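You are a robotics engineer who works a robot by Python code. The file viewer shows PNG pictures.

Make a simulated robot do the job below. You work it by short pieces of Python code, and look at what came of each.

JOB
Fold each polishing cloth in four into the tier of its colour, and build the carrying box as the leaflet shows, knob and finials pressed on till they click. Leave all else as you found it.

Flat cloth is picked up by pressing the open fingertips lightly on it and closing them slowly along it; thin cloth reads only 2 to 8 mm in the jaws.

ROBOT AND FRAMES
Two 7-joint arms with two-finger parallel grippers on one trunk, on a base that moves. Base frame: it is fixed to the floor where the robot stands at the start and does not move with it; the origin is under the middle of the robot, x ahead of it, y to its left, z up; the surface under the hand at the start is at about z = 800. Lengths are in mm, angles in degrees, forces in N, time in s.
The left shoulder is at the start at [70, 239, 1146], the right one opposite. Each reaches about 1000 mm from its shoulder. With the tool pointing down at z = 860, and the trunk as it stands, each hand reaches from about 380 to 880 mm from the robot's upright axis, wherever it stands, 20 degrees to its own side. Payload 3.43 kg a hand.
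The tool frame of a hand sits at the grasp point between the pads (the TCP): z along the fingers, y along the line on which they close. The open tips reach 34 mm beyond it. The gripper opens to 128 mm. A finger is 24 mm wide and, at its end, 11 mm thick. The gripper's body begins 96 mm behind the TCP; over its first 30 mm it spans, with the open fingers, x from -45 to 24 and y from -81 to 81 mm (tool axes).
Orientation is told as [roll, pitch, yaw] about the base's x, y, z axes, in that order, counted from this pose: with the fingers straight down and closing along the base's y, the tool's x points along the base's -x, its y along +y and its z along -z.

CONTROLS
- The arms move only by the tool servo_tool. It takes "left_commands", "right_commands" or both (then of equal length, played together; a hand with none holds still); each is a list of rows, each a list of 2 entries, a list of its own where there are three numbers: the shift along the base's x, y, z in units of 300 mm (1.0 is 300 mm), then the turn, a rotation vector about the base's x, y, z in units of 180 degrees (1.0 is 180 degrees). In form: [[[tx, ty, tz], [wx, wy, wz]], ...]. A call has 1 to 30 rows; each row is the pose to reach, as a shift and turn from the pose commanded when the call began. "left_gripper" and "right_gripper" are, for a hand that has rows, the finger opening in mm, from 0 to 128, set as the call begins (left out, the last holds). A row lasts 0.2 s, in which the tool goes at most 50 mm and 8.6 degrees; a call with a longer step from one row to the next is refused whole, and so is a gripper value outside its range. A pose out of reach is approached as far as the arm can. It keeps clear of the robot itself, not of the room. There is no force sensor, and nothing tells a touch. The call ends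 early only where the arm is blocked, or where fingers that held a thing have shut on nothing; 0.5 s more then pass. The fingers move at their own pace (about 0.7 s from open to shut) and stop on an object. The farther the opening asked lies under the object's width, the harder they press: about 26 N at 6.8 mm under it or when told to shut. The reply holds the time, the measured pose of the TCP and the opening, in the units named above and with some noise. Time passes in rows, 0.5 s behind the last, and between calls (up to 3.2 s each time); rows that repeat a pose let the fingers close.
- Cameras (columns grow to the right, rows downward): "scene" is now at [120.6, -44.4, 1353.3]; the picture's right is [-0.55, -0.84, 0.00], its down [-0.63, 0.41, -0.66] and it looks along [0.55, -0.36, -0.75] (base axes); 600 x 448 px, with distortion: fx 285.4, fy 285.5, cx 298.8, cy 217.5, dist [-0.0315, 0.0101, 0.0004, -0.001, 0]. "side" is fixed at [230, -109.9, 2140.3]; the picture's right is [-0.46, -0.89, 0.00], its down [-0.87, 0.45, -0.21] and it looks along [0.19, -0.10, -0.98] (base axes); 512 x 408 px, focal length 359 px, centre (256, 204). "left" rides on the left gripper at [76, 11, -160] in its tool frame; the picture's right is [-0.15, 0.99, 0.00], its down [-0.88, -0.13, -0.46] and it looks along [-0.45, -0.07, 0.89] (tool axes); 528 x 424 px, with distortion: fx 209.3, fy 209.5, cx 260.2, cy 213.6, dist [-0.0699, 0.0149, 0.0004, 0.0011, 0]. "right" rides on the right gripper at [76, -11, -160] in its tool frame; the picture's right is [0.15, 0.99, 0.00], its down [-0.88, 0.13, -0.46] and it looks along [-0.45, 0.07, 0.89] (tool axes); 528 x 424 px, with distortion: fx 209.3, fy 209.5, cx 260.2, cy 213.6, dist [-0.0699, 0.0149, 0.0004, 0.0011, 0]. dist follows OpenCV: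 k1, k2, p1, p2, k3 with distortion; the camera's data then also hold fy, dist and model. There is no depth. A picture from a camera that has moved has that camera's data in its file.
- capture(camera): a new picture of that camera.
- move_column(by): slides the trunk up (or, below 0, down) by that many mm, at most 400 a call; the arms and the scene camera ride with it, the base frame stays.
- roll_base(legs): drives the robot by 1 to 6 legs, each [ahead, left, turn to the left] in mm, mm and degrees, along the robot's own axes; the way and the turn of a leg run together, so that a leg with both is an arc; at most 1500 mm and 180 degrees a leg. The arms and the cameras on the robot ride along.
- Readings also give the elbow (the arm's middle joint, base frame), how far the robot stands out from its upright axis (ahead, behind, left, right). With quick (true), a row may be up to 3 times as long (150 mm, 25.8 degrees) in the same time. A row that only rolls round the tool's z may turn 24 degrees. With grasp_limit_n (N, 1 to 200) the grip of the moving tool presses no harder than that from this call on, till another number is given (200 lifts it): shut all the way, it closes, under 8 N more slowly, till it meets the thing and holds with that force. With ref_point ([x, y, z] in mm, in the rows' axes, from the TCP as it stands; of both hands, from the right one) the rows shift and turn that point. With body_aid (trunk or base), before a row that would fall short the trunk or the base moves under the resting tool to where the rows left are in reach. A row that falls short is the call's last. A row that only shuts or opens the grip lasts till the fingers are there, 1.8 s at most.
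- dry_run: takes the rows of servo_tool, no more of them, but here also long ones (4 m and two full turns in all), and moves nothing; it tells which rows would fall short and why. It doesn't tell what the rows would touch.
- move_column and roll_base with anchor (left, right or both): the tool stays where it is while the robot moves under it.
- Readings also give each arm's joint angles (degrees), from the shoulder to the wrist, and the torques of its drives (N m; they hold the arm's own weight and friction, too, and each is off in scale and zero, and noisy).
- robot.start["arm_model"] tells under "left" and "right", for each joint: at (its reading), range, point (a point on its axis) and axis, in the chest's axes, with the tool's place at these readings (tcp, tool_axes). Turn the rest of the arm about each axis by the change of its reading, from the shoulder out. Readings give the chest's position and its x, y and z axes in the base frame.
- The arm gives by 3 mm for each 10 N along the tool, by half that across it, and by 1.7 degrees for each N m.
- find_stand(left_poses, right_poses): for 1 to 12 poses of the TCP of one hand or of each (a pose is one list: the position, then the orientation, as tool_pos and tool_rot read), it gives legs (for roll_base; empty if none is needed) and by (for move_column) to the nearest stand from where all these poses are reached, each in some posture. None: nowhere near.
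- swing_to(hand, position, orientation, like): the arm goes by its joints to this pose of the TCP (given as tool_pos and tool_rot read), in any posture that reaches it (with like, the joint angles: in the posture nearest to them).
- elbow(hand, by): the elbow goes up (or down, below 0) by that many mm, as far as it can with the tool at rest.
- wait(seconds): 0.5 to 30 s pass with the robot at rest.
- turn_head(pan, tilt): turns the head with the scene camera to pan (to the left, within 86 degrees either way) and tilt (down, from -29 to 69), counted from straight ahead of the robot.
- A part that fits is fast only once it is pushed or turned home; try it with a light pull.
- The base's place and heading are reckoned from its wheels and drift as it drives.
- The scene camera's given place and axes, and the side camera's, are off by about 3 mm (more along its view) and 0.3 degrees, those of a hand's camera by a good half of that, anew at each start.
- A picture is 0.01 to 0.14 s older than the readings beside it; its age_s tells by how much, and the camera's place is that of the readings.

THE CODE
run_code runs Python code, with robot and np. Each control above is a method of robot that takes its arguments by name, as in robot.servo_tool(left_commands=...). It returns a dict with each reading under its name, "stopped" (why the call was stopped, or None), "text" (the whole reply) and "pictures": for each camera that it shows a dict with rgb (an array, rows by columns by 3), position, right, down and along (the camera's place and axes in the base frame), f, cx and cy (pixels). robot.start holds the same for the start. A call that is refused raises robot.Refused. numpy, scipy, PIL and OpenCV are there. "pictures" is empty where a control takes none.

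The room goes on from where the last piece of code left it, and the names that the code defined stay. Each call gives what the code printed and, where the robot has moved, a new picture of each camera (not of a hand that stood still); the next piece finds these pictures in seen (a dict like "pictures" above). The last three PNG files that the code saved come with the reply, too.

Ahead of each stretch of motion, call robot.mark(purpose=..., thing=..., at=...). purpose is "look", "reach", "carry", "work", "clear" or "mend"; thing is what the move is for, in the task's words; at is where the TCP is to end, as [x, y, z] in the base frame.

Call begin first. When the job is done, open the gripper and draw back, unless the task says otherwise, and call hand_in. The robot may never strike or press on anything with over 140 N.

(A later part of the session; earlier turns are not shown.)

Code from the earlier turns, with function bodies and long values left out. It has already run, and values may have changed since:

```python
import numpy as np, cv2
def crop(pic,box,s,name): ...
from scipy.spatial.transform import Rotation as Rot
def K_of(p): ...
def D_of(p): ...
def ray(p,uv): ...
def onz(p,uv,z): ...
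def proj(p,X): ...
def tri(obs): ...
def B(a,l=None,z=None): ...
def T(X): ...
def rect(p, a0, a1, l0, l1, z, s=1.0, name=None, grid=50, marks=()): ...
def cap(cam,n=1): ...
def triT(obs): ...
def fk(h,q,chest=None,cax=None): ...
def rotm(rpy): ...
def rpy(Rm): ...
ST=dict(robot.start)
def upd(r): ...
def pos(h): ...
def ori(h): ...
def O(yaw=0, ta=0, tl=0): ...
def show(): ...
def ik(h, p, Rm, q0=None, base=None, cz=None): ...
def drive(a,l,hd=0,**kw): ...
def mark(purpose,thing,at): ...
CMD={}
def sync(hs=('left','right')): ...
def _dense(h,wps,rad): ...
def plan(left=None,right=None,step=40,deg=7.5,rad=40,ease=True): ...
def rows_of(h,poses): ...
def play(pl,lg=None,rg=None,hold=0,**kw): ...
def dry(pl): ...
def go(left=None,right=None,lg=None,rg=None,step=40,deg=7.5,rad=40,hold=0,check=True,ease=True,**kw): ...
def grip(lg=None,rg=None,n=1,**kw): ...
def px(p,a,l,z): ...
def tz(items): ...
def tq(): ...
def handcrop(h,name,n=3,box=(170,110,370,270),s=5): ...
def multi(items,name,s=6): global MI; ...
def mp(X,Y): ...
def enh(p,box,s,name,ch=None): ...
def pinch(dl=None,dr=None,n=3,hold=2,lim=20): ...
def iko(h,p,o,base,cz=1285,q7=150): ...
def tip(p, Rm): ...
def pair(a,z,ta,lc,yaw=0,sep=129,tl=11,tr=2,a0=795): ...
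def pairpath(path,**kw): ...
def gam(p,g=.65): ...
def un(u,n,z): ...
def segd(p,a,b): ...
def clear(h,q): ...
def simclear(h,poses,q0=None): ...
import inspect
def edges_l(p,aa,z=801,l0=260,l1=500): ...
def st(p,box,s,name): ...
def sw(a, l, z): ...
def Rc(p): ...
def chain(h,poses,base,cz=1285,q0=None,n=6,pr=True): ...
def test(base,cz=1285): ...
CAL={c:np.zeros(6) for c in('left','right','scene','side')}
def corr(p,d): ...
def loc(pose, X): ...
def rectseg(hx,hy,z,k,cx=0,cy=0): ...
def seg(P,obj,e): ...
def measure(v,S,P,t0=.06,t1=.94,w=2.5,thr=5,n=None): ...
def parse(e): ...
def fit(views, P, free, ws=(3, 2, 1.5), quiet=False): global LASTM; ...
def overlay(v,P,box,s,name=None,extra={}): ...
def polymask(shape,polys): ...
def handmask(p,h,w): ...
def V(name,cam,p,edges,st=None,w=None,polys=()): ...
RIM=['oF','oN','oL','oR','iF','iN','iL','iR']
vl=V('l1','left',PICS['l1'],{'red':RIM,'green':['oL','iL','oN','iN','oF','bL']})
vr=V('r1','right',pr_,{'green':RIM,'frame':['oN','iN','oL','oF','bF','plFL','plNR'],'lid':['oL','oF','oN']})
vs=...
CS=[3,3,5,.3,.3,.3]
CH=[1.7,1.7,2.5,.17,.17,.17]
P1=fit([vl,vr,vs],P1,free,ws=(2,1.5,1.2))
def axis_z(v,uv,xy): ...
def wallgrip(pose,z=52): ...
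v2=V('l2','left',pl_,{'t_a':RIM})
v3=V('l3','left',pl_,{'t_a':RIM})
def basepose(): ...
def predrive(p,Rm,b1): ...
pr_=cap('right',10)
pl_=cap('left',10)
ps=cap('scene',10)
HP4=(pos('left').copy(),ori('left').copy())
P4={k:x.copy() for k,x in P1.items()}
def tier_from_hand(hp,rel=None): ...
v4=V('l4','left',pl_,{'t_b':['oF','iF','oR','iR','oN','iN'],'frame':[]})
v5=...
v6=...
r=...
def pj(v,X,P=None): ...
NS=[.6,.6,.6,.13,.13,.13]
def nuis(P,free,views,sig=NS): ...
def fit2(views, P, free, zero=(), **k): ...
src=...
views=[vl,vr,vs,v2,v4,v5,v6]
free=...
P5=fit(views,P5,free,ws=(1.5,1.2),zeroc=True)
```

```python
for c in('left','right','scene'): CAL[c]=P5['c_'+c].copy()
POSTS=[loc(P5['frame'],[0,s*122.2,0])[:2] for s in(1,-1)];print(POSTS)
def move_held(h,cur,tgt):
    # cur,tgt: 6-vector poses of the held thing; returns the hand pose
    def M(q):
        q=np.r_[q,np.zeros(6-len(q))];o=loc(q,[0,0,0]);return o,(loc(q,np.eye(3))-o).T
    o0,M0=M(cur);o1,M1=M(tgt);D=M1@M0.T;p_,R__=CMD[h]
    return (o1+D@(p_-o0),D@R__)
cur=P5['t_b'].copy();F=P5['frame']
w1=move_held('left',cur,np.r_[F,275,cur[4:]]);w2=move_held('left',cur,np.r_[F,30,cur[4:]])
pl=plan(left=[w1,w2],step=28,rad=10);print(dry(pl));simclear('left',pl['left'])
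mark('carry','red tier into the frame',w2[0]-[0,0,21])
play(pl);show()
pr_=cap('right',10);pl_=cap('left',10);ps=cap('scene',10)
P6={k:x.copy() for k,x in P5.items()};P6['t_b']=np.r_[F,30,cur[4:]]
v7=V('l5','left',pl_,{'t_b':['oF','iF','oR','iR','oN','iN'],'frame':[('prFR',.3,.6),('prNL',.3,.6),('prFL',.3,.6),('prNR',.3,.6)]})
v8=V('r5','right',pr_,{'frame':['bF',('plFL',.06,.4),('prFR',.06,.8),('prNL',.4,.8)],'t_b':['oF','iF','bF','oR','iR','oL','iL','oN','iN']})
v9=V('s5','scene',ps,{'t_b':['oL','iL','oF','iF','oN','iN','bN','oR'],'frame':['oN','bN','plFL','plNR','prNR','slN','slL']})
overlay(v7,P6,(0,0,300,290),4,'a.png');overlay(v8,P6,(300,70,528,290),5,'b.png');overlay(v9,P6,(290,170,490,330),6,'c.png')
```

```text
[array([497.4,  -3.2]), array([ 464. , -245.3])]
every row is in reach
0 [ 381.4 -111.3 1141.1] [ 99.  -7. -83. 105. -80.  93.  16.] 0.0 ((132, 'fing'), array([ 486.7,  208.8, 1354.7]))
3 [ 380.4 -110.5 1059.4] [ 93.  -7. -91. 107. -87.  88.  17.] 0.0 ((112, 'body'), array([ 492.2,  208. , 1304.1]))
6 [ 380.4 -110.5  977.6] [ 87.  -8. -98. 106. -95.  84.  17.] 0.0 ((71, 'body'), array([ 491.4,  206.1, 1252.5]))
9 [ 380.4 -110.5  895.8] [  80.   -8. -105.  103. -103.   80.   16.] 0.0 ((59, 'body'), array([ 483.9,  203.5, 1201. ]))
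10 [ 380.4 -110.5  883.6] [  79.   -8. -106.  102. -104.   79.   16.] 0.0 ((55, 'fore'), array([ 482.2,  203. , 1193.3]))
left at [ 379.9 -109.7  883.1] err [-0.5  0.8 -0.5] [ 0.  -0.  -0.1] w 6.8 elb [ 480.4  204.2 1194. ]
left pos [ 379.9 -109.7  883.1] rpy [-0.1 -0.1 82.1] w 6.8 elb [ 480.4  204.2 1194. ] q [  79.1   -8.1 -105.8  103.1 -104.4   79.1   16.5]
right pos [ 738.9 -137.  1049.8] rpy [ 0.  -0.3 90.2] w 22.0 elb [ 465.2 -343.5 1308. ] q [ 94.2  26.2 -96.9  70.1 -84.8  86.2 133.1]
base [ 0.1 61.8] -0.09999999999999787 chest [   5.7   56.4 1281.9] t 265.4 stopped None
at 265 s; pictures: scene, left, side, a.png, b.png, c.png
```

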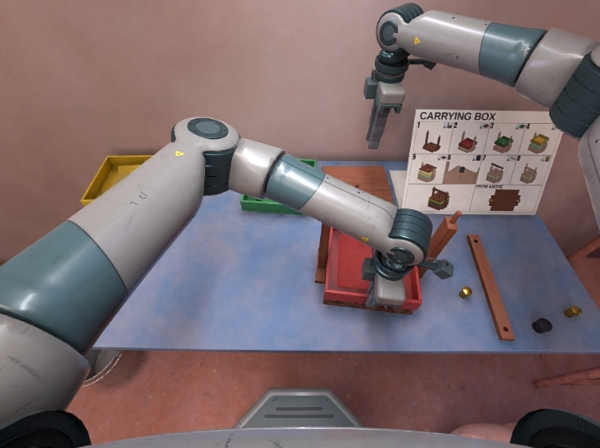

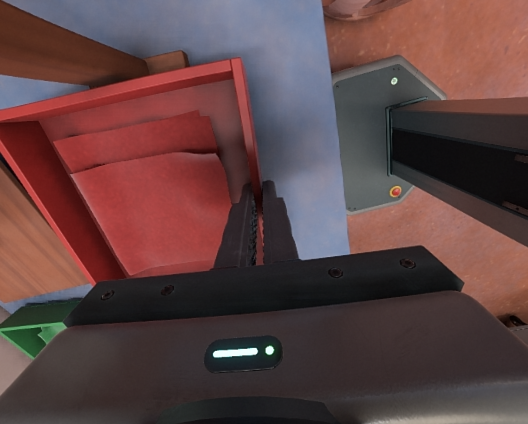

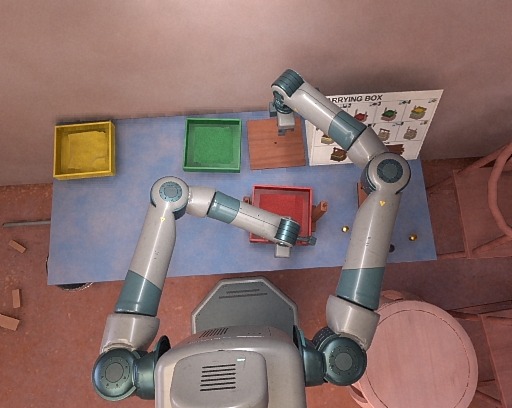

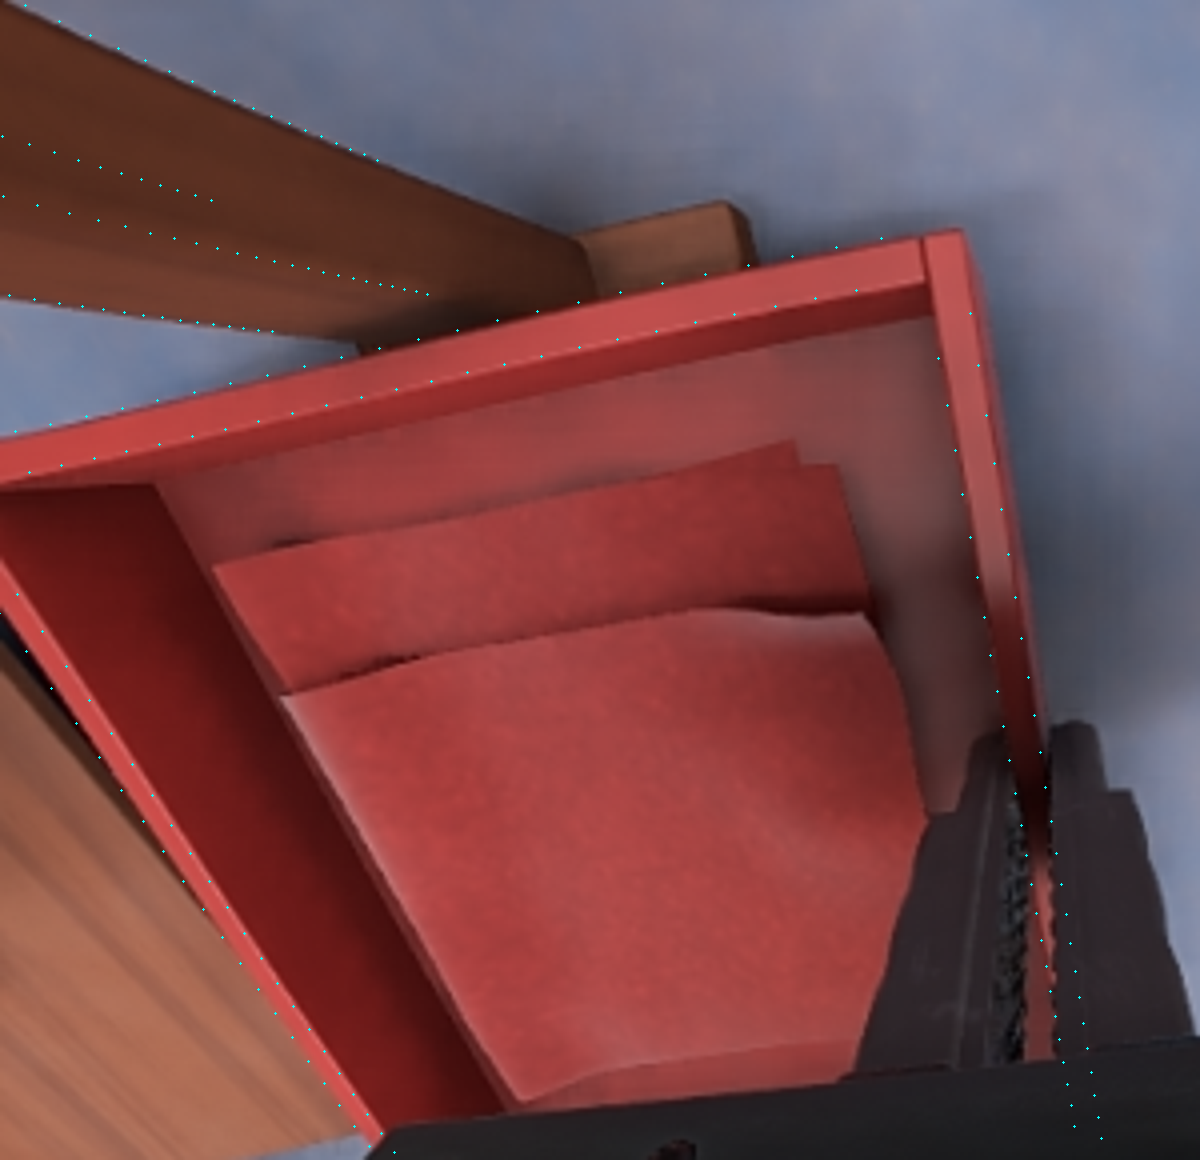

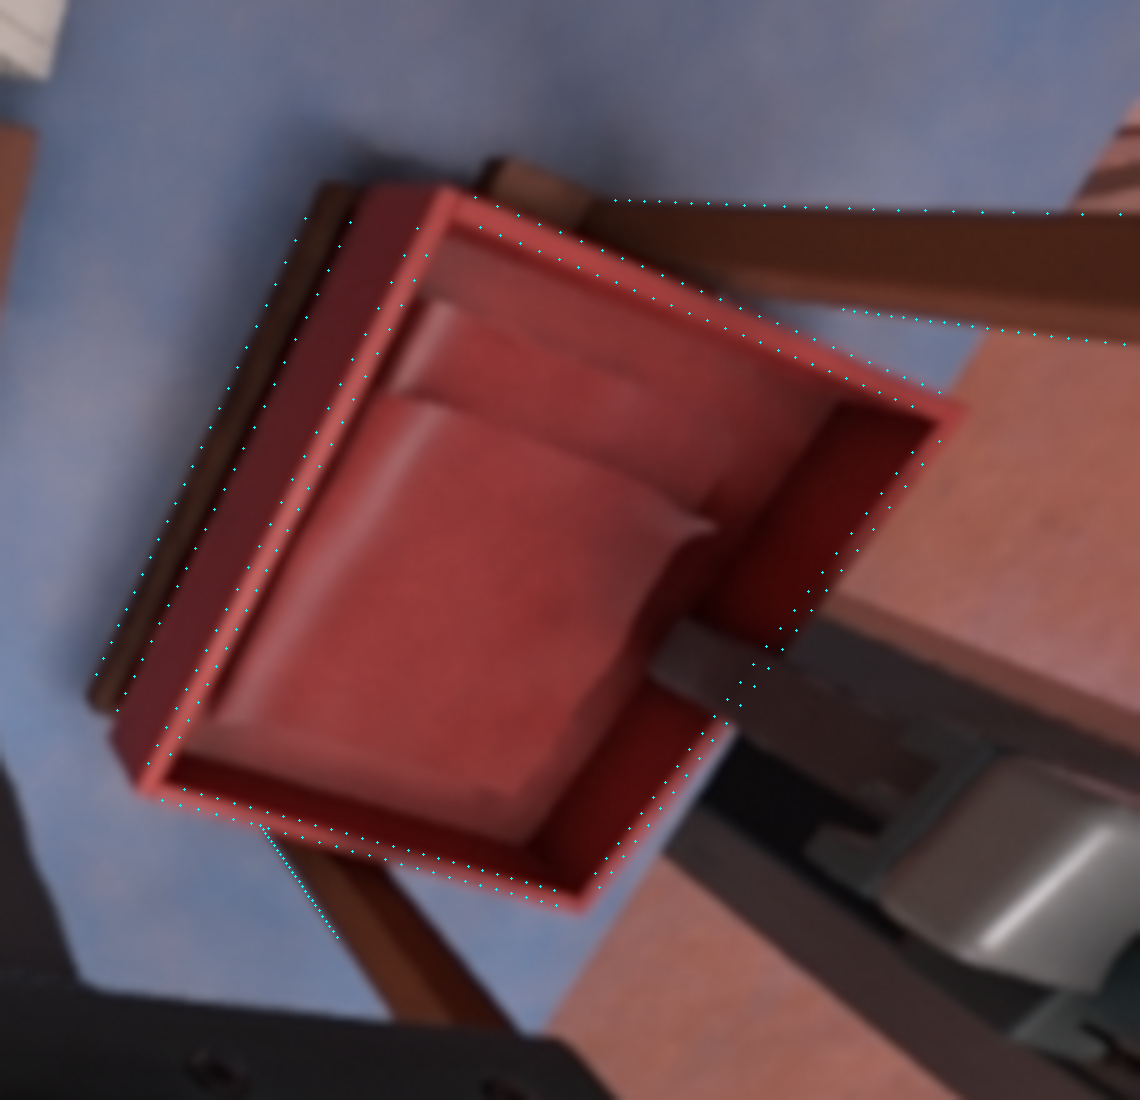

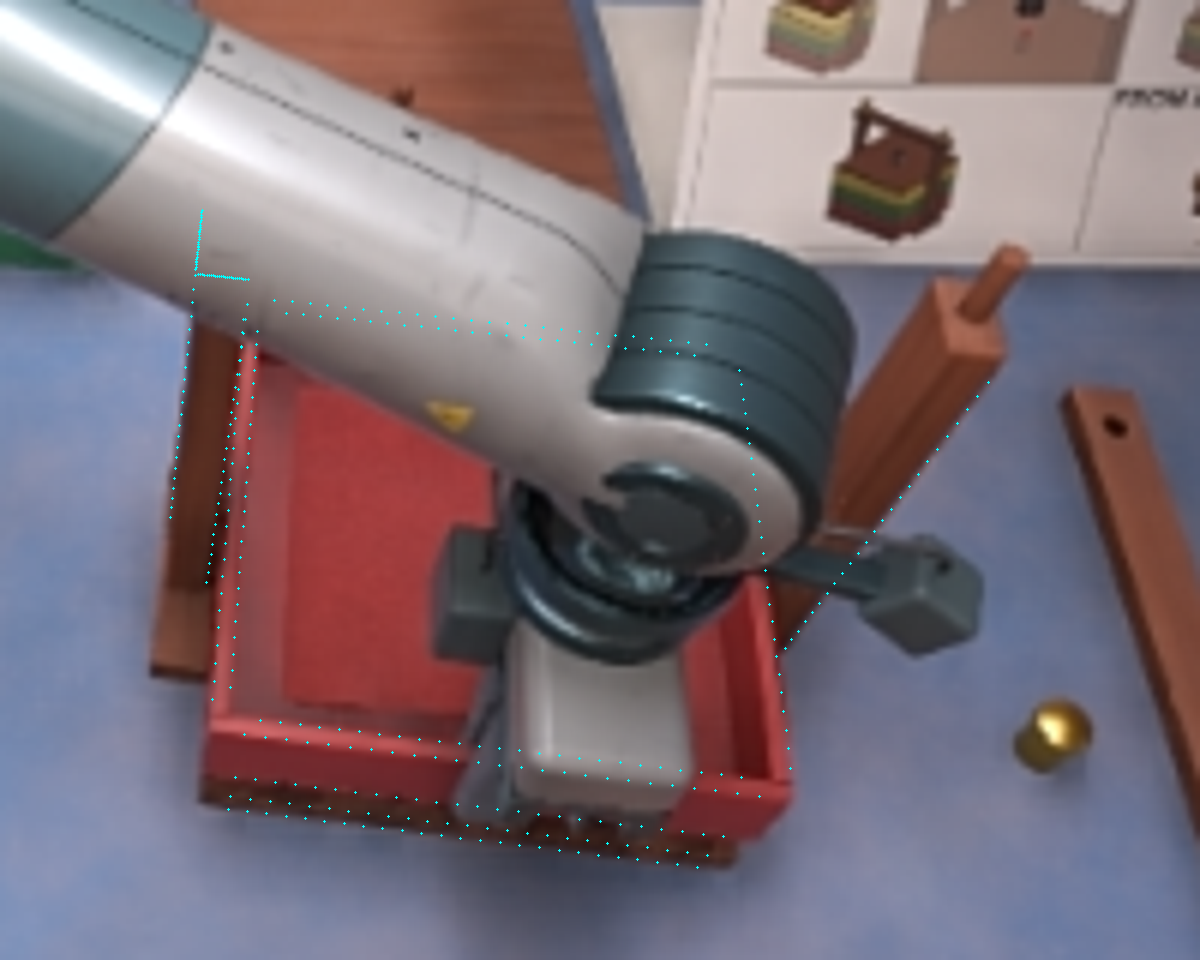

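```python
v7['edges']['frame']=[('prNR',.15,.6),('prFL',.3,.6)]
v8['edges']={'frame':['bF',('plFL',.1,.4),('plNR',.2,.5),('prFR',.06,.8),('prNL',.4,.8)],'t_b':['oF','iF','bF','oR','iR','oL','iL',('oN',.06,.35),('oN',.65,.95)],'lid':['oN','oR','oF']}
v9['edges']={'t_b':[('oL',.06,.8),('iL',.06,.8),('oN',.6,.95),('iN',.6,.95),('bN',.6,.95),('oR',.05,.4),('oN',.02,.15)],'frame':['bN',('plFL',.06,.7),('prNR',.45,.9),('prFL',.7,.95),'srN','srL']}
free=dict(t_b=[3,3,1,2,.4,.5]);vv=[v7,v8,v9];nuis(P6,free,vv,[1,1,1,.15,.15,.15])
P7=fit(vv,P6,free,ws=(2,1.5,1.2));print(F)
```

```text
t_b [479.56, -123.52, -7.96, 30.37, -0.2, 0.04] +- [0.21, 0.15, 0.07, 0.34, 0.11, 0.13]
l5 t_b.oF:-0.2(22) t_b.iF:+0.1(24) t_b.oR:+0.0(27) t_b.iR:-0.0(29) t_b.oN:-0.7(12) t_b.iN:+0.1(11) frame.prNR:-0.2(20) frame.prFL:+0.2(14)
r5 frame.bF:-0.0(25) frame.plFL:+0.4(8) frame.plNR:-0.4(8) frame.prFR:-0.0(27) frame.prNL:+0.1(15) t_b.oF:-0.0(30) t_b.iF:+0.3(28) t_b.bF:-0.2(27) t_b.oR:-0.0(25) t_b.iR:+0.4(23) t_b.oL:+0.0(20) t_b.iL:-0.2(19) t_b.oN:+0.2(9) t_b.oN:+0.0(7) lid.oN:-0.1(19) lid.oR:-0.0(27) lid.oF:-0.0(26)
s5 t_b.oL:-0.1(13) t_b.iL:+0.0(12) t_b.oN:-0.0(8) t_b.iN:-0.1(8) t_b.bN:+0.1(8) t_b.oR:+0.0(6) t_b.oN:+0.1(3) frame.bN:+0.0(19) frame.plFL:+0.1(8) frame.prNR:+0.1(7) frame.prFL:-0.1(3) frame.srN:+0.0(3) frame.srL:-0.1(3)
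[ 480.7 -124.3   -7.9]
at 265 s; pictures: none, as the robot has not moved
```

```python
cur=P7['t_b'].copy()
w1=move_held('left',cur,np.r_[F,20,cur[4:]*.5]);w2=move_held('left',cur,np.r_[F,8.6,cur[4:]*.5])
go(left=[w1,w2],step=6,rad=2);tq()
pr_=cap('right',10);pl_=cap('left',10);ps=cap('scene',10)
P7['t_b']=np.r_[F,9.3,0,0]
def again(v,name,p):
    return V(name,v['cam'],p,v['edges'])
v7b,v8b,v9b=again(v7,'l6',pl_),again(v8,'r6',pr_),again(v9,'s6',ps)
free=dict(t_b=[3,3,1,4,1,1]);vv=[v7b,v8b,v9b];nuis(P7,free,vv,[1,1,1,.15,.15,.15])
P8=fit(vv,P7,free,ws=(2.5,1.5,1.2));print(F)
overlay(v8b,P8,(300,70,528,290),5,'b.png');overlay(v9b,P8,(290,170,490,330),6,'c.png')
```

```text
left at [ 381.6 -110.8  863.1] err [0.1 0.7 1.3] [-0.  -0.1 -0.2] w 6.8 elb [ 477.2  201.7 1182. ]
tq L [24.48, -3.43, 9.62, 2.33, -0.25, -0.13, -0.07] R [25.33, -0.89, 9.46, -2.03, -0.23, -0.06, 0.11]
t_b [481.4, -124.53, -7.9, 10.78, -0.05, -0.1] +- [0.23, 0.16, 0.07, 0.36, 0.12, 0.14]
l6 t_b.oF:-0.1(22) t_b.iF:+0.1(24) t_b.oR:+0.2(27) t_b.iR:-0.1(29) t_b.oN:-0.7(12) t_b.iN:+0.2(11) frame.prNR:-0.2(15) frame.prFL:+0.2(8)
r6 frame.bF:-0.0(25) frame.plFL:+0.3(8) frame.plNR:-0.4(8) frame.prFR:-0.0(27) frame.prNL:+0.1(15) t_b.oF:-0.1(28) t_b.iF:+0.3(26) t_b.bF:+0.1(26) t_b.oR:-0.0(24) t_b.iR:+0.3(22) t_b.oL:-0.0(18) t_b.iL:-0.3(18) t_b.oN:+0.1(8) t_b.oN:+0.0(7) lid.oN:-0.1(19) lid.oR:-0.0(27) lid.oF:-0.0(26)
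s6 t_b.oL:+0.0(13) t_b.iL:-0.1(12) t_b.oN:-0.1(8) t_b.iN:-0.0(7) t_b.bN:+0.4(6) t_b.oR:+0.1(6) t_b.oN:-0.2(3) frame.bN:+0.1(19) frame.plFL:+0.1(7) frame.prNR:+0.0(7) frame.prFL:-0.1(3) frame.srN:+0.0(3) frame.srL:-0.1(3)
[ 480.7 -124.3   -7.9]
at 267 s; pictures: scene, left, side, b.png, c.png
```

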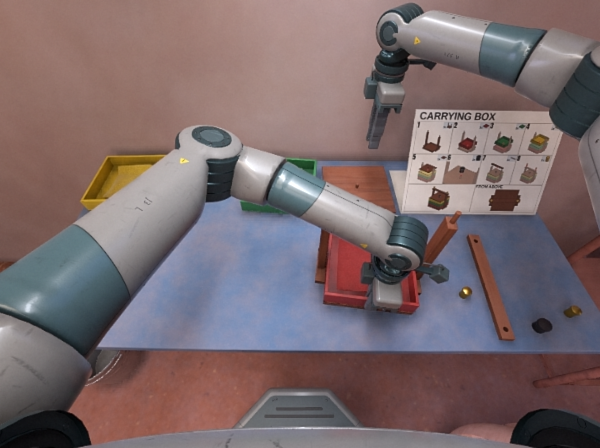

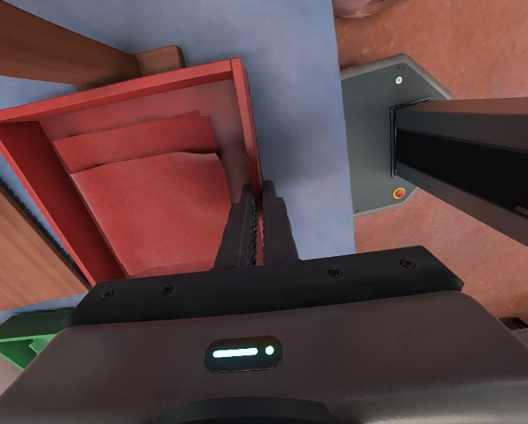

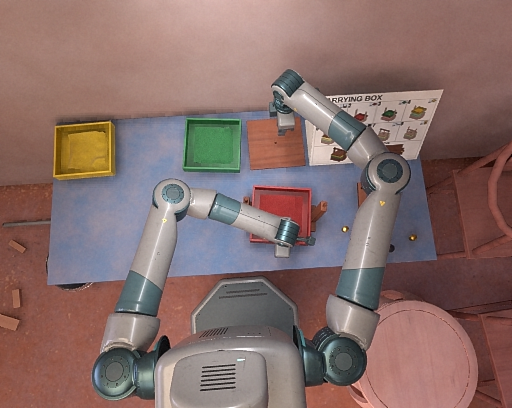

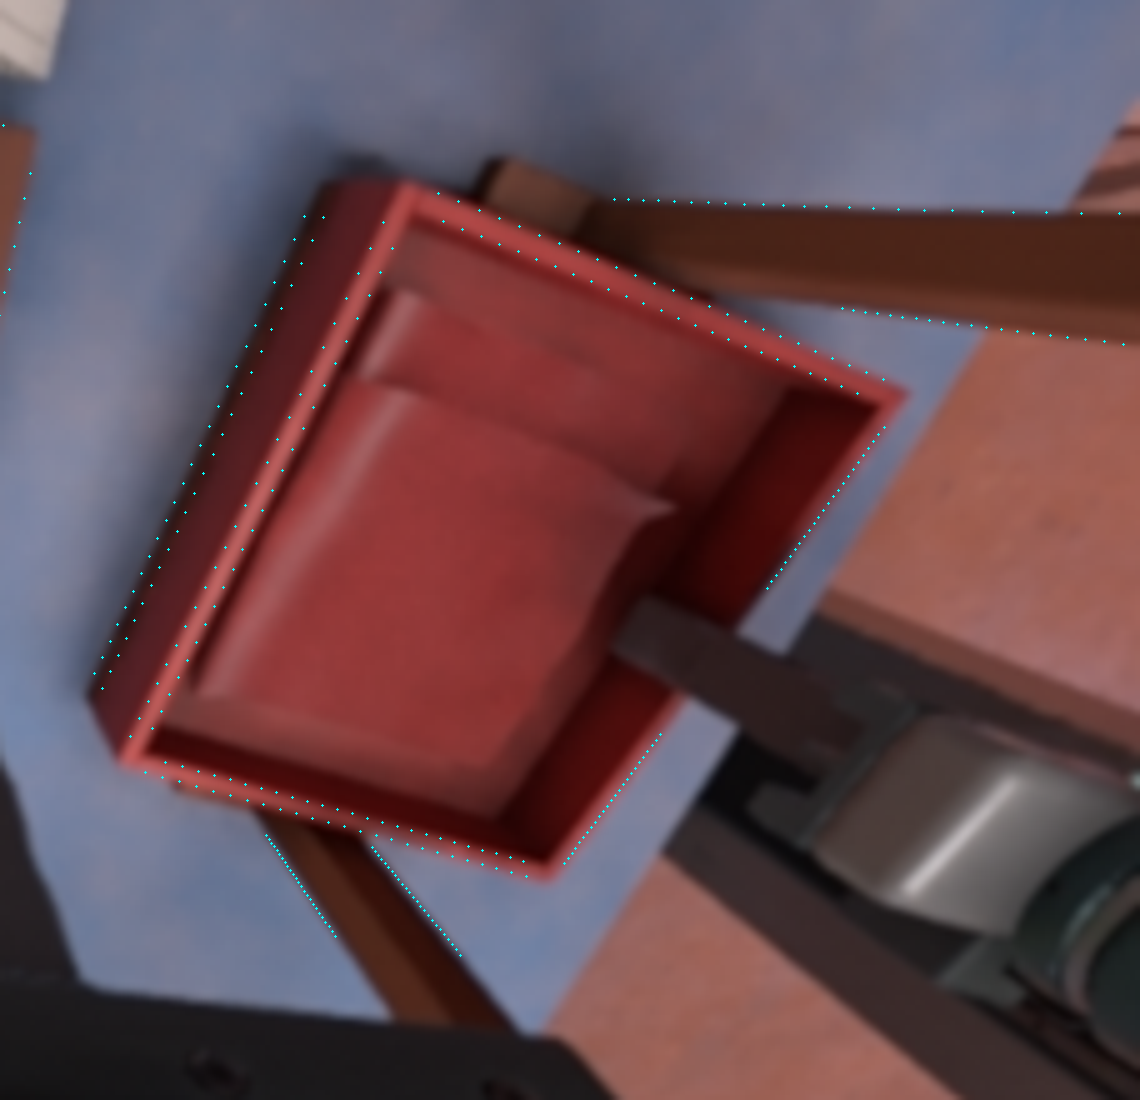

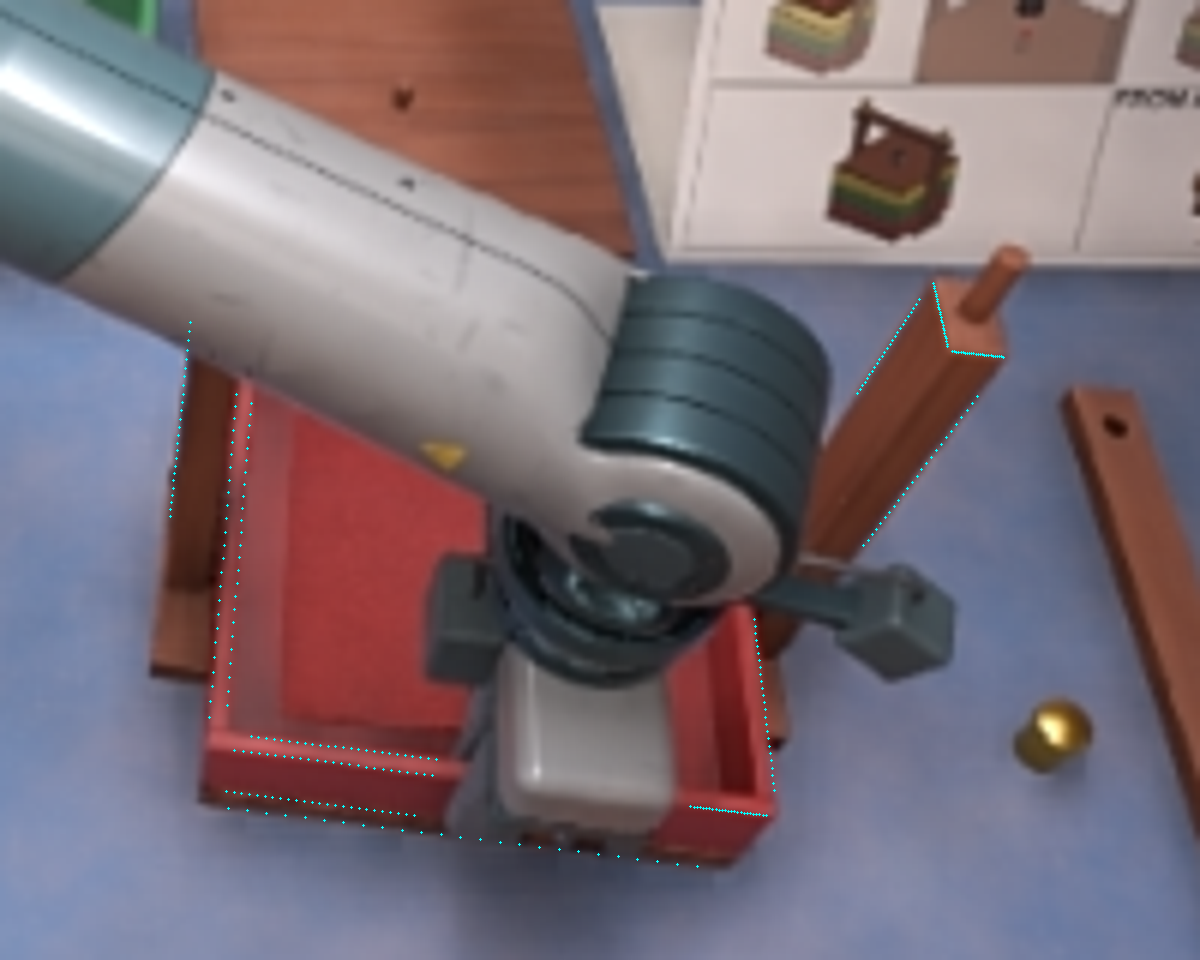

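```python
REDSEAT=(pos('left').copy(),ori('left').copy(),CMD['left']);VRED=v7b
g=wallgrip(P5['green']);print(g[0])
p0=CMD['left'][0]
L=[p0+[0,0,55],(375,-30,1015),(470,105,1020),((650,128,965),g[1]),(g[0]+[0,0,48],g[1])]
pl=plan(left=L+[g],step=38,rad=45);print(dry(pl))
q=np.array(ST['left_joint angles'])
for p_,R__ in pl['left']:
    q,e,pts=ik('left',p_,R__,q0=q);print(p_.round(),clear('left',q)[0],end=' | ')
```

```text
[680.3 122.  852. ]
every row is in reach
[ 381. -112.  882.] (54, 'fore') | [ 381. -106.  919.] (56, 'body') | [379. -84. 949.] (45, 'body') | [377. -60. 978.] (32, 'body') | [ 380.  -33. 1004.] (30, 'body') | [ 395.   -2. 1016.] (26, 'body') | [ 417.   29. 1017.] (28, 'body') | [ 438.   60. 1018.] (45, 'fing') | [ 462.   89. 1018.] (57, 'fing') | [ 494.  107. 1012.] (69, 'fing') | [ 530.  113. 1002.] (79, 'fing') | [565. 117. 991.] (87, 'cam') | [601. 122. 980.] (101, 'body') | [636. 126. 967.] (114, 'body') | [661. 126. 940.] (120, 'body') | [676. 123. 906.] (123, 'body') | [680. 122. 869.] (125, 'body') | [680. 122. 852.] (125, 'body') |
at 267 s; pictures: scene, side
```

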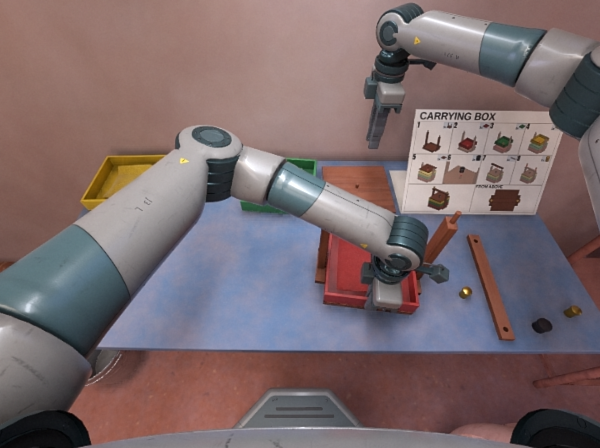

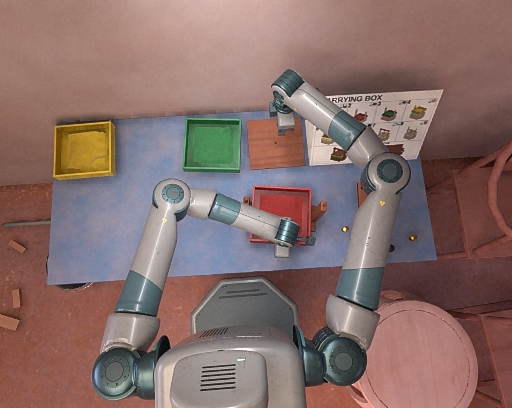

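```python
mark('reach','green tier',g[0])
L=[p0+[0,0,60],(368,-35,1025),(460,110,1030),((655,128,965),g[1]),(g[0]+[0,0,50],g[1])]
go(left=L,lg=22,step=40,rad=45)
pl_=cap('left',8);ps=cap('scene',8);pr_=cap('right',8)
va=V('l7','left',pl_,{'green':RIM,'lid':['oL','oN','oF']})
vb=V('r7','right',pr_,{'frame':['bF',('plFL',.1,.4),('plNR',.2,.5),('prFR',.06,.8),('prNL',.4,.8)],'t_b':['oF','iF','bF','oR','iR','oL','iL','oN','iN'],'lid':['oN','oR','oF']})
vc=V('s7','scene',ps,{'t_b':['oL','iL','oN','iN','bN','oR','iR','oF','iF'],'frame':['bN','plFL','slN','slL',('prNR',.3,.9),('prFL',.4,.95),'srN','srL']})
free=dict(t_b=[3,3,1,4,1,1],green=[3,3,1]);vv=[va,vb,vc];nuis(P8,free,vv,[1,1,1,.15,.15,.15])
P9=fit(vv,P8,free,ws=(2.5,1.5,1.2));print(F)
overlay(va,P9,(0,0,300,290),3,'a.png');overlay(vc,P9,(290,170,490,330),6,'c.png')
```

```text
left at [680.1 122.9 901.5] err [-0.1  0.9 -0.5] [-0.  -0.1 -0.1] w 21.8 elb [ 484.6  393.  1217. ]
t_b [480.68, -123.93, -7.89, 10.59, -0.11, 0.04] +- [0.24, 0.19, 0.08, 0.35, 0.16, 0.13]
green [779.85, 111.58, -5.89] +- [0.39, 0.17, 0.11]
l7 green.oF:-0.1(30) green.oN:-0.1(30) green.oR:+0.3(30) green.iF:+0.1(30) green.iN:+0.1(30) green.iR:-0.2(30) lid.oL:-0.0(30) lid.oF:+0.0(8)
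r7 frame.bF:-0.0(25) frame.plFL:+0.4(8) frame.plNR:-0.4(8) frame.prFR:-0.0(27) frame.prNL:+0.0(15) t_b.oF:-0.1(28) t_b.iF:+0.4(26) t_b.bF:-0.3(23) t_b.oR:-0.1(24) t_b.iR:+0.2(22) t_b.oL:+0.0(18) t_b.iL:-0.2(18) t_b.oN:+0.1(24) t_b.iN:+0.0(25) lid.oN:-0.1(19) lid.oR:-0.0(27) lid.oF:-0.0(26)
s7 t_b.oL:-0.3(15) t_b.iL:+0.1(14) t_b.oN:-0.1(21) t_b.iN:-0.1(19) t_b.bN:+0.2(18) t_b.oR:-0.0(16) t_b.iR:+0.2(15) t_b.oF:-0.1(16) t_b.iF:-0.0(16) frame.bN:+0.0(19) frame.plFL:+0.1(12) frame.slN:+0.0(3) frame.slL:-0.2(3) frame.prNR:+0.0(9) frame.prFL:-0.1(8) frame.srN:-0.1(3) frame.srL:-0.1(3)
[ 480.7 -124.3   -7.9]
at 271 s; pictures: scene, left, side, a.png, c.png
```

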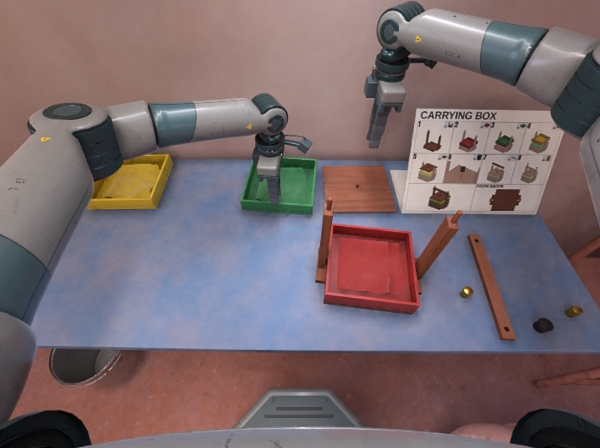

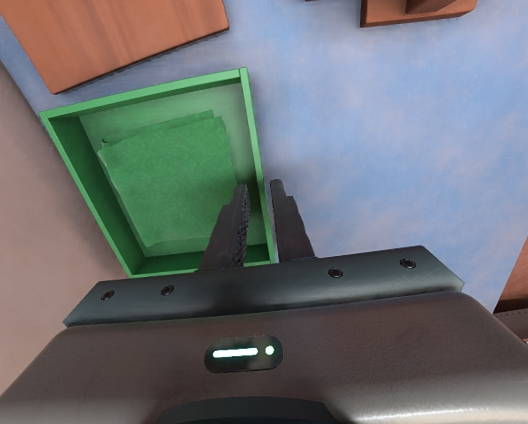

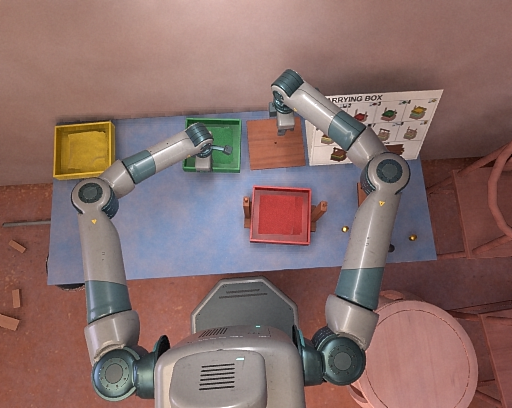

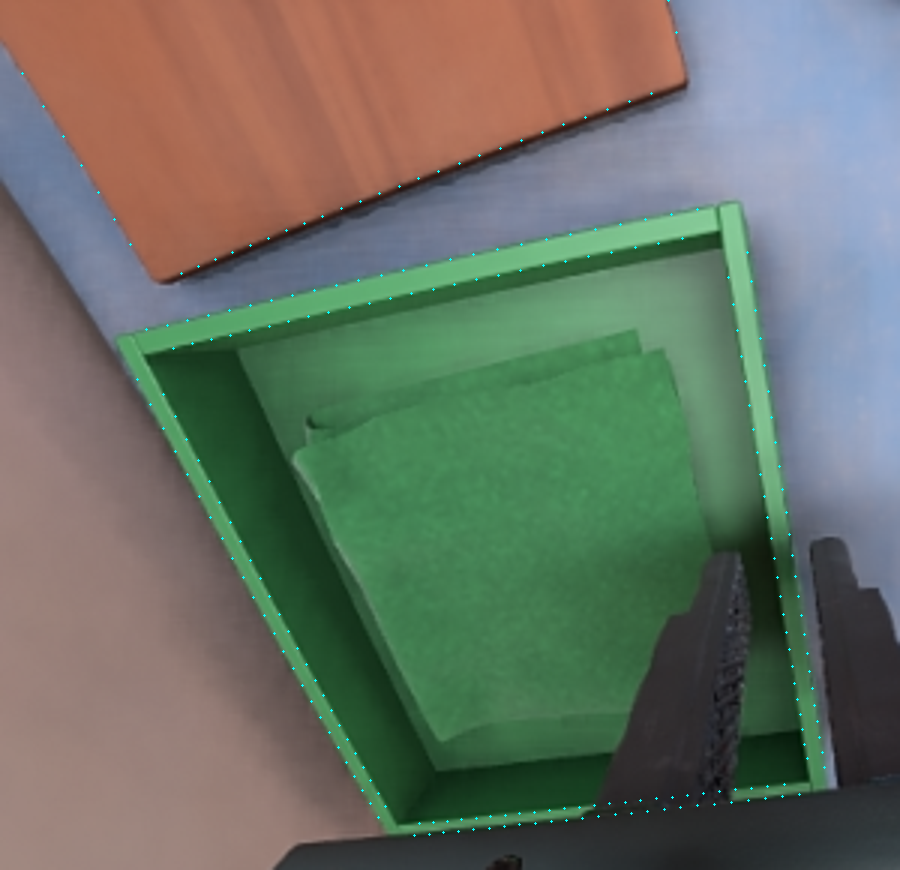

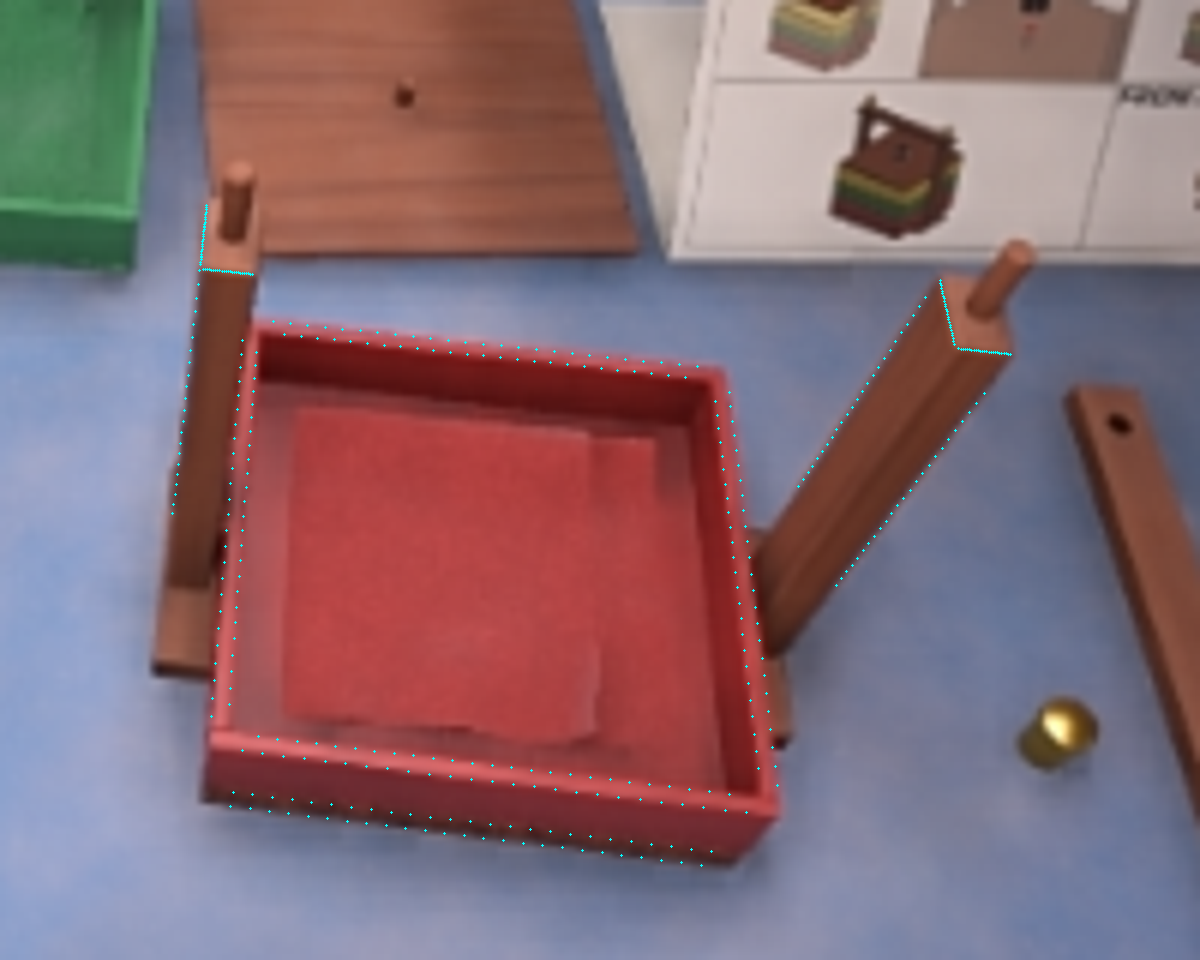

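```python
def inhand(p,guess,name):
    v=V(name,'left',p,{'t_a':['oF','iF','oR','iR','oN','iN']});P={k:x.copy() for k,x in P9.items()};P['t_a']=np.array(guess,float)
    return fit([v],P,{'t_a':[5,5,2,0,0,0]},ws=(3,2,1.5))['t_a']
def grip_tier(pose,name):
    g=wallgrip(pose);go(left=[g],step=20);grip(lg=0,n=1)
    t=inhand(cap('left',8),np.r_[pose,0,0,0],name)
    # in-hand offset against the reading, then restated against the command
    t[:2]+=(CMD['left'][0]-pos('left'))[:2];t[3]+=(CMD['left'][0]-pos('left'))[2]
    return t
cur=grip_tier(P9['green'],'l8');print(cur,ST['left_gripper_width'])
S0=np.array([480.7,-124.0,-7.89])
if 5<ST['left_gripper_width']<8:
    tgt=lambda dz,c=cur:move_held('left',c,np.r_[S0,dz,0,0])
    w0=tgt(290);w1=tgt(255);w2=tgt(73)
    pg=CMD['left'][0]
    L=[pg+[-5,3,90],((600,140,1100),O(83)),((470,110,1160),w0[1]),((385,-20,1165),w0[1]),(w0[0]+[0,0,15],w0[1]),w1,w2]
    pl=plan(left=L,step=36,rad=45);print(dry(pl))
    # clearance of the held tier's underside over the posts and to the parked right hand
    def tier_clear(pl,hp,cur):
        o0=loc(cur,[0,0,0]);M0=(loc(cur,np.eye(3))-o0).T;out=[]
        for p_,R__ in pl['left']:
            D=R__@hp[1].T;o=p_+D@(o0-hp[0]);M=D@M0
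            def dist(X):
                x=(np.array(X)-o)@M;d=np.maximum(np.abs(x-[0,0,24])-[103,108,24],0);return np.linalg.norm(d)
            dp=min(dist([*P_,z])-r_ for P_ in POSTS for z,r_ in[(1072,5),(1055,5),(1036,9.3),(1000,9.3),(950,9.3)])
            dr=min(dist(X) for X in[(717,-120,1016),(717,-120,1080),(658,-92,1146),(715,-62,1175),(658,-161,1146)])
            out.append((tuple(np.round(o).astype(int).tolist()),round(dp),round(dr)))
        return out
    print(tier_clear(pl,CMD['left'],cur))
```

```text
left at [680.6 122.1 852. ] err [-0.4  0.4  0. ] [ 0.   0.  -0.1] w 21.8 elb [ 481.4  382.8 1188. ]
left at [680.6 122.7 851.9] err [-0.4  0.9 -0.1] [ 0.   0.  -0.1] w 6.5 elb [ 481.4  382.8 1188. ]
t_a [781.24, 111.26, -6.02, 0.0, 0.0, 0.0] +- [0.09, 0.07, 0.06, 0.0, 0.0, 0.0]
l8 t_a.oF:-0.2(21) t_a.iF:+0.1(23) t_a.oR:+0.3(27) t_a.iR:-0.3(29) t_a.oN:-0.3(12) t_a.iN:+0.6(11)
[781.6 110.4  -6.    0.1   0.    0. ] 6.5
every row is in reach
[((781, 111, 819), 180, 197), ((779, 112, 854), 166, 172), ((773, 114, 888), 155, 153), ((762, 116, 921), 143, 140), ((747, 119, 952), 128, 133), ((732, 121, 983), 114, 133), ((716, 124, 1015), 99, 134), ((696, 123, 1042), 80, 112), ((668, 119, 1063), 56, 92), ((637, 111, 1077), 27, 73), ((606, 104, 1092), 18, 61), ((576, 90, 1103), 26, 61), ((552, 66, 1109), 32, 42), ((532, 37, 1110), 33, 39), ((513, 8, 1111), 34, 54), ((496, -22, 1112), 35, 67), ((486, -55, 1111), 34, 73), ((482, -89, 1108), 31, 71), ((481, -121, 1097), 22, 69), ((481, -124, 1063), 9, 77), ((481, -124, 1028), 5, 98), ((481, -124, 993), 5, 125), ((481, -124, 958), 5, 131), ((481, -124, 923), 5, 138), ((481, -124, 889), 10, 153), ((481, -124, 873), 23, 161)]
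at 273 s; pictures: scene, left, side
```

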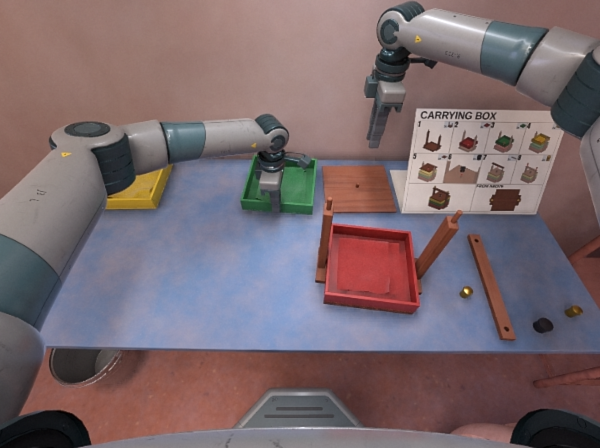

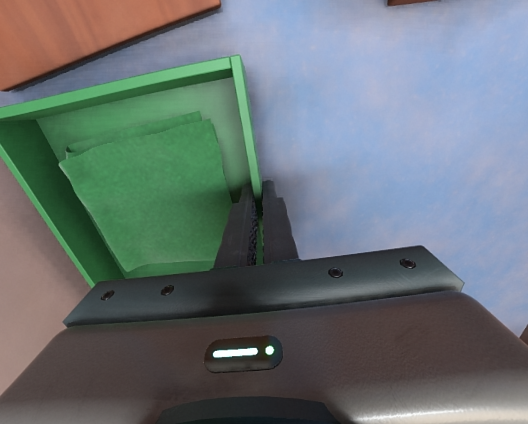

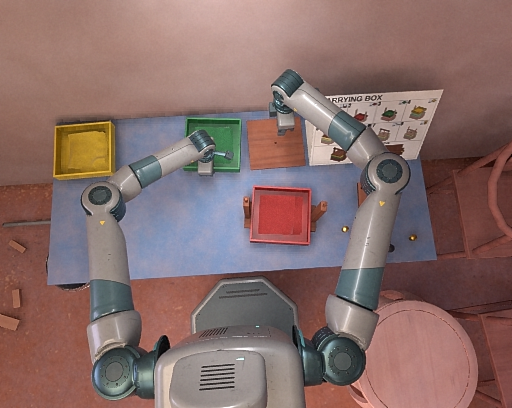

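```python
mark('carry','green tier onto the red tier',tgt(53)[0])
L=[pg+[-5,3,90],((610,140,1125),O(83)),((470,110,1168),w0[1]),((385,-20,1168),w0[1]),(w0[0]+[0,0,10],w0[1])]
go(left=L,step=40,rad=45)
go(left=[w2],step=32)
def seatfit(name,guess,P,lower=None):
    pr_=cap('right',10);pl_=cap('left',10);ps=cap('scene',10)
    P={k:x.copy() for k,x in P.items()};P['t_b']=np.array(guess,float);f=(guess[3]+50)/240
    a=V('l'+name,'left',pl_,{'t_b':['oF','iF','oR','iR','oN','iN'],'frame':[('prNR',f-.1,min(.97,f+.25)),('prFL',f,min(.97,f+.25))]})
    b=V('r'+name,'right',pr_,{'frame':['bF',('prFR',.06,.8),('prNL',min(f+.1,.7),.8)],'t_b':['oF','iF','bF','oR','iR','oL','iL',('oN',.06,.35),('oN',.65,.95)],'lid':['oN','oR','oF']})
    c=V('s'+name,'scene',ps,{'t_b':[('oL',.06,.8),('iL',.06,.8),('oN',.6,.95),('iN',.6,.95),('bN',.6,.95),('oR',.05,.4),('oN',.02,.15)],'frame':['bN',('plFL',.06,.9),'slN','slL']})
    free=dict(t_b=[3,3,1,4,1,1]);vv=[a,b,c];nuis(P,free,vv,[1,1,1,.15,.15,.15])
    P=fit(vv,P,free,ws=(2.5,1.5,1.2))
    overlay(b,P,(300,70,528,310),4,'b.png');overlay(c,P,(290,150,500,330),5,'c.png')
    return P
PA=seatfit('9',np.r_[S0,73,0,0],P9)
```

```text
left at [ 380.3 -108.9 1151.4] err [-0.2  0.4 -0.5] [-0.1  0.7  0.2] w 6.8 elb [ 475.2  216.1 1401. ]
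left at [ 380.2 -108.8  925.1] err [-0.2  0.5  0.2] [-0.1  0.   0.1] w 6.8 elb [ 487.7  197.6 1258. ]
t_b [479.53, -123.52, -7.67, 73.74, -0.1, 0.24] +- [0.2, 0.15, 0.07, 0.34, 0.1, 0.12]
l9 t_b.oF:-0.1(21) t_b.iF:+0.2(23) t_b.oR:-0.0(27) t_b.iR:+0.0(29) t_b.oN:-0.6(12) t_b.iN:+0.2(10) frame.prNR:-0.2(22) frame.prFL:+0.1(17)
r9 frame.bF:-0.0(25) frame.prFR:-0.1(27) frame.prNL:+0.0(5) t_b.oF:-0.0(30) t_b.iF:+0.4(30) t_b.bF:-0.5(30) t_b.oR:-0.2(27) t_b.iR:+0.4(26) t_b.oL:-0.0(22) t_b.iL:-0.3(20) t_b.oN:-0.0(10) t_b.oN:+0.5(10) lid.oN:-0.0(19) lid.oR:-0.0(27) lid.oF:+0.0(26)
s9 t_b.oL:-0.1(13) t_b.iL:+0.0(12) t_b.oN:+0.0(9) t_b.iN:+0.1(8) t_b.bN:+0.0(8) t_b.oR:+0.0(6) t_b.oN:+0.0(3) frame.bN:-0.0(19) frame.plFL:-0.1(11) frame.slN:-0.2(3) frame.slL:-0.1(3)
at 280 s; pictures: scene, left, side, b.png, c.png
```

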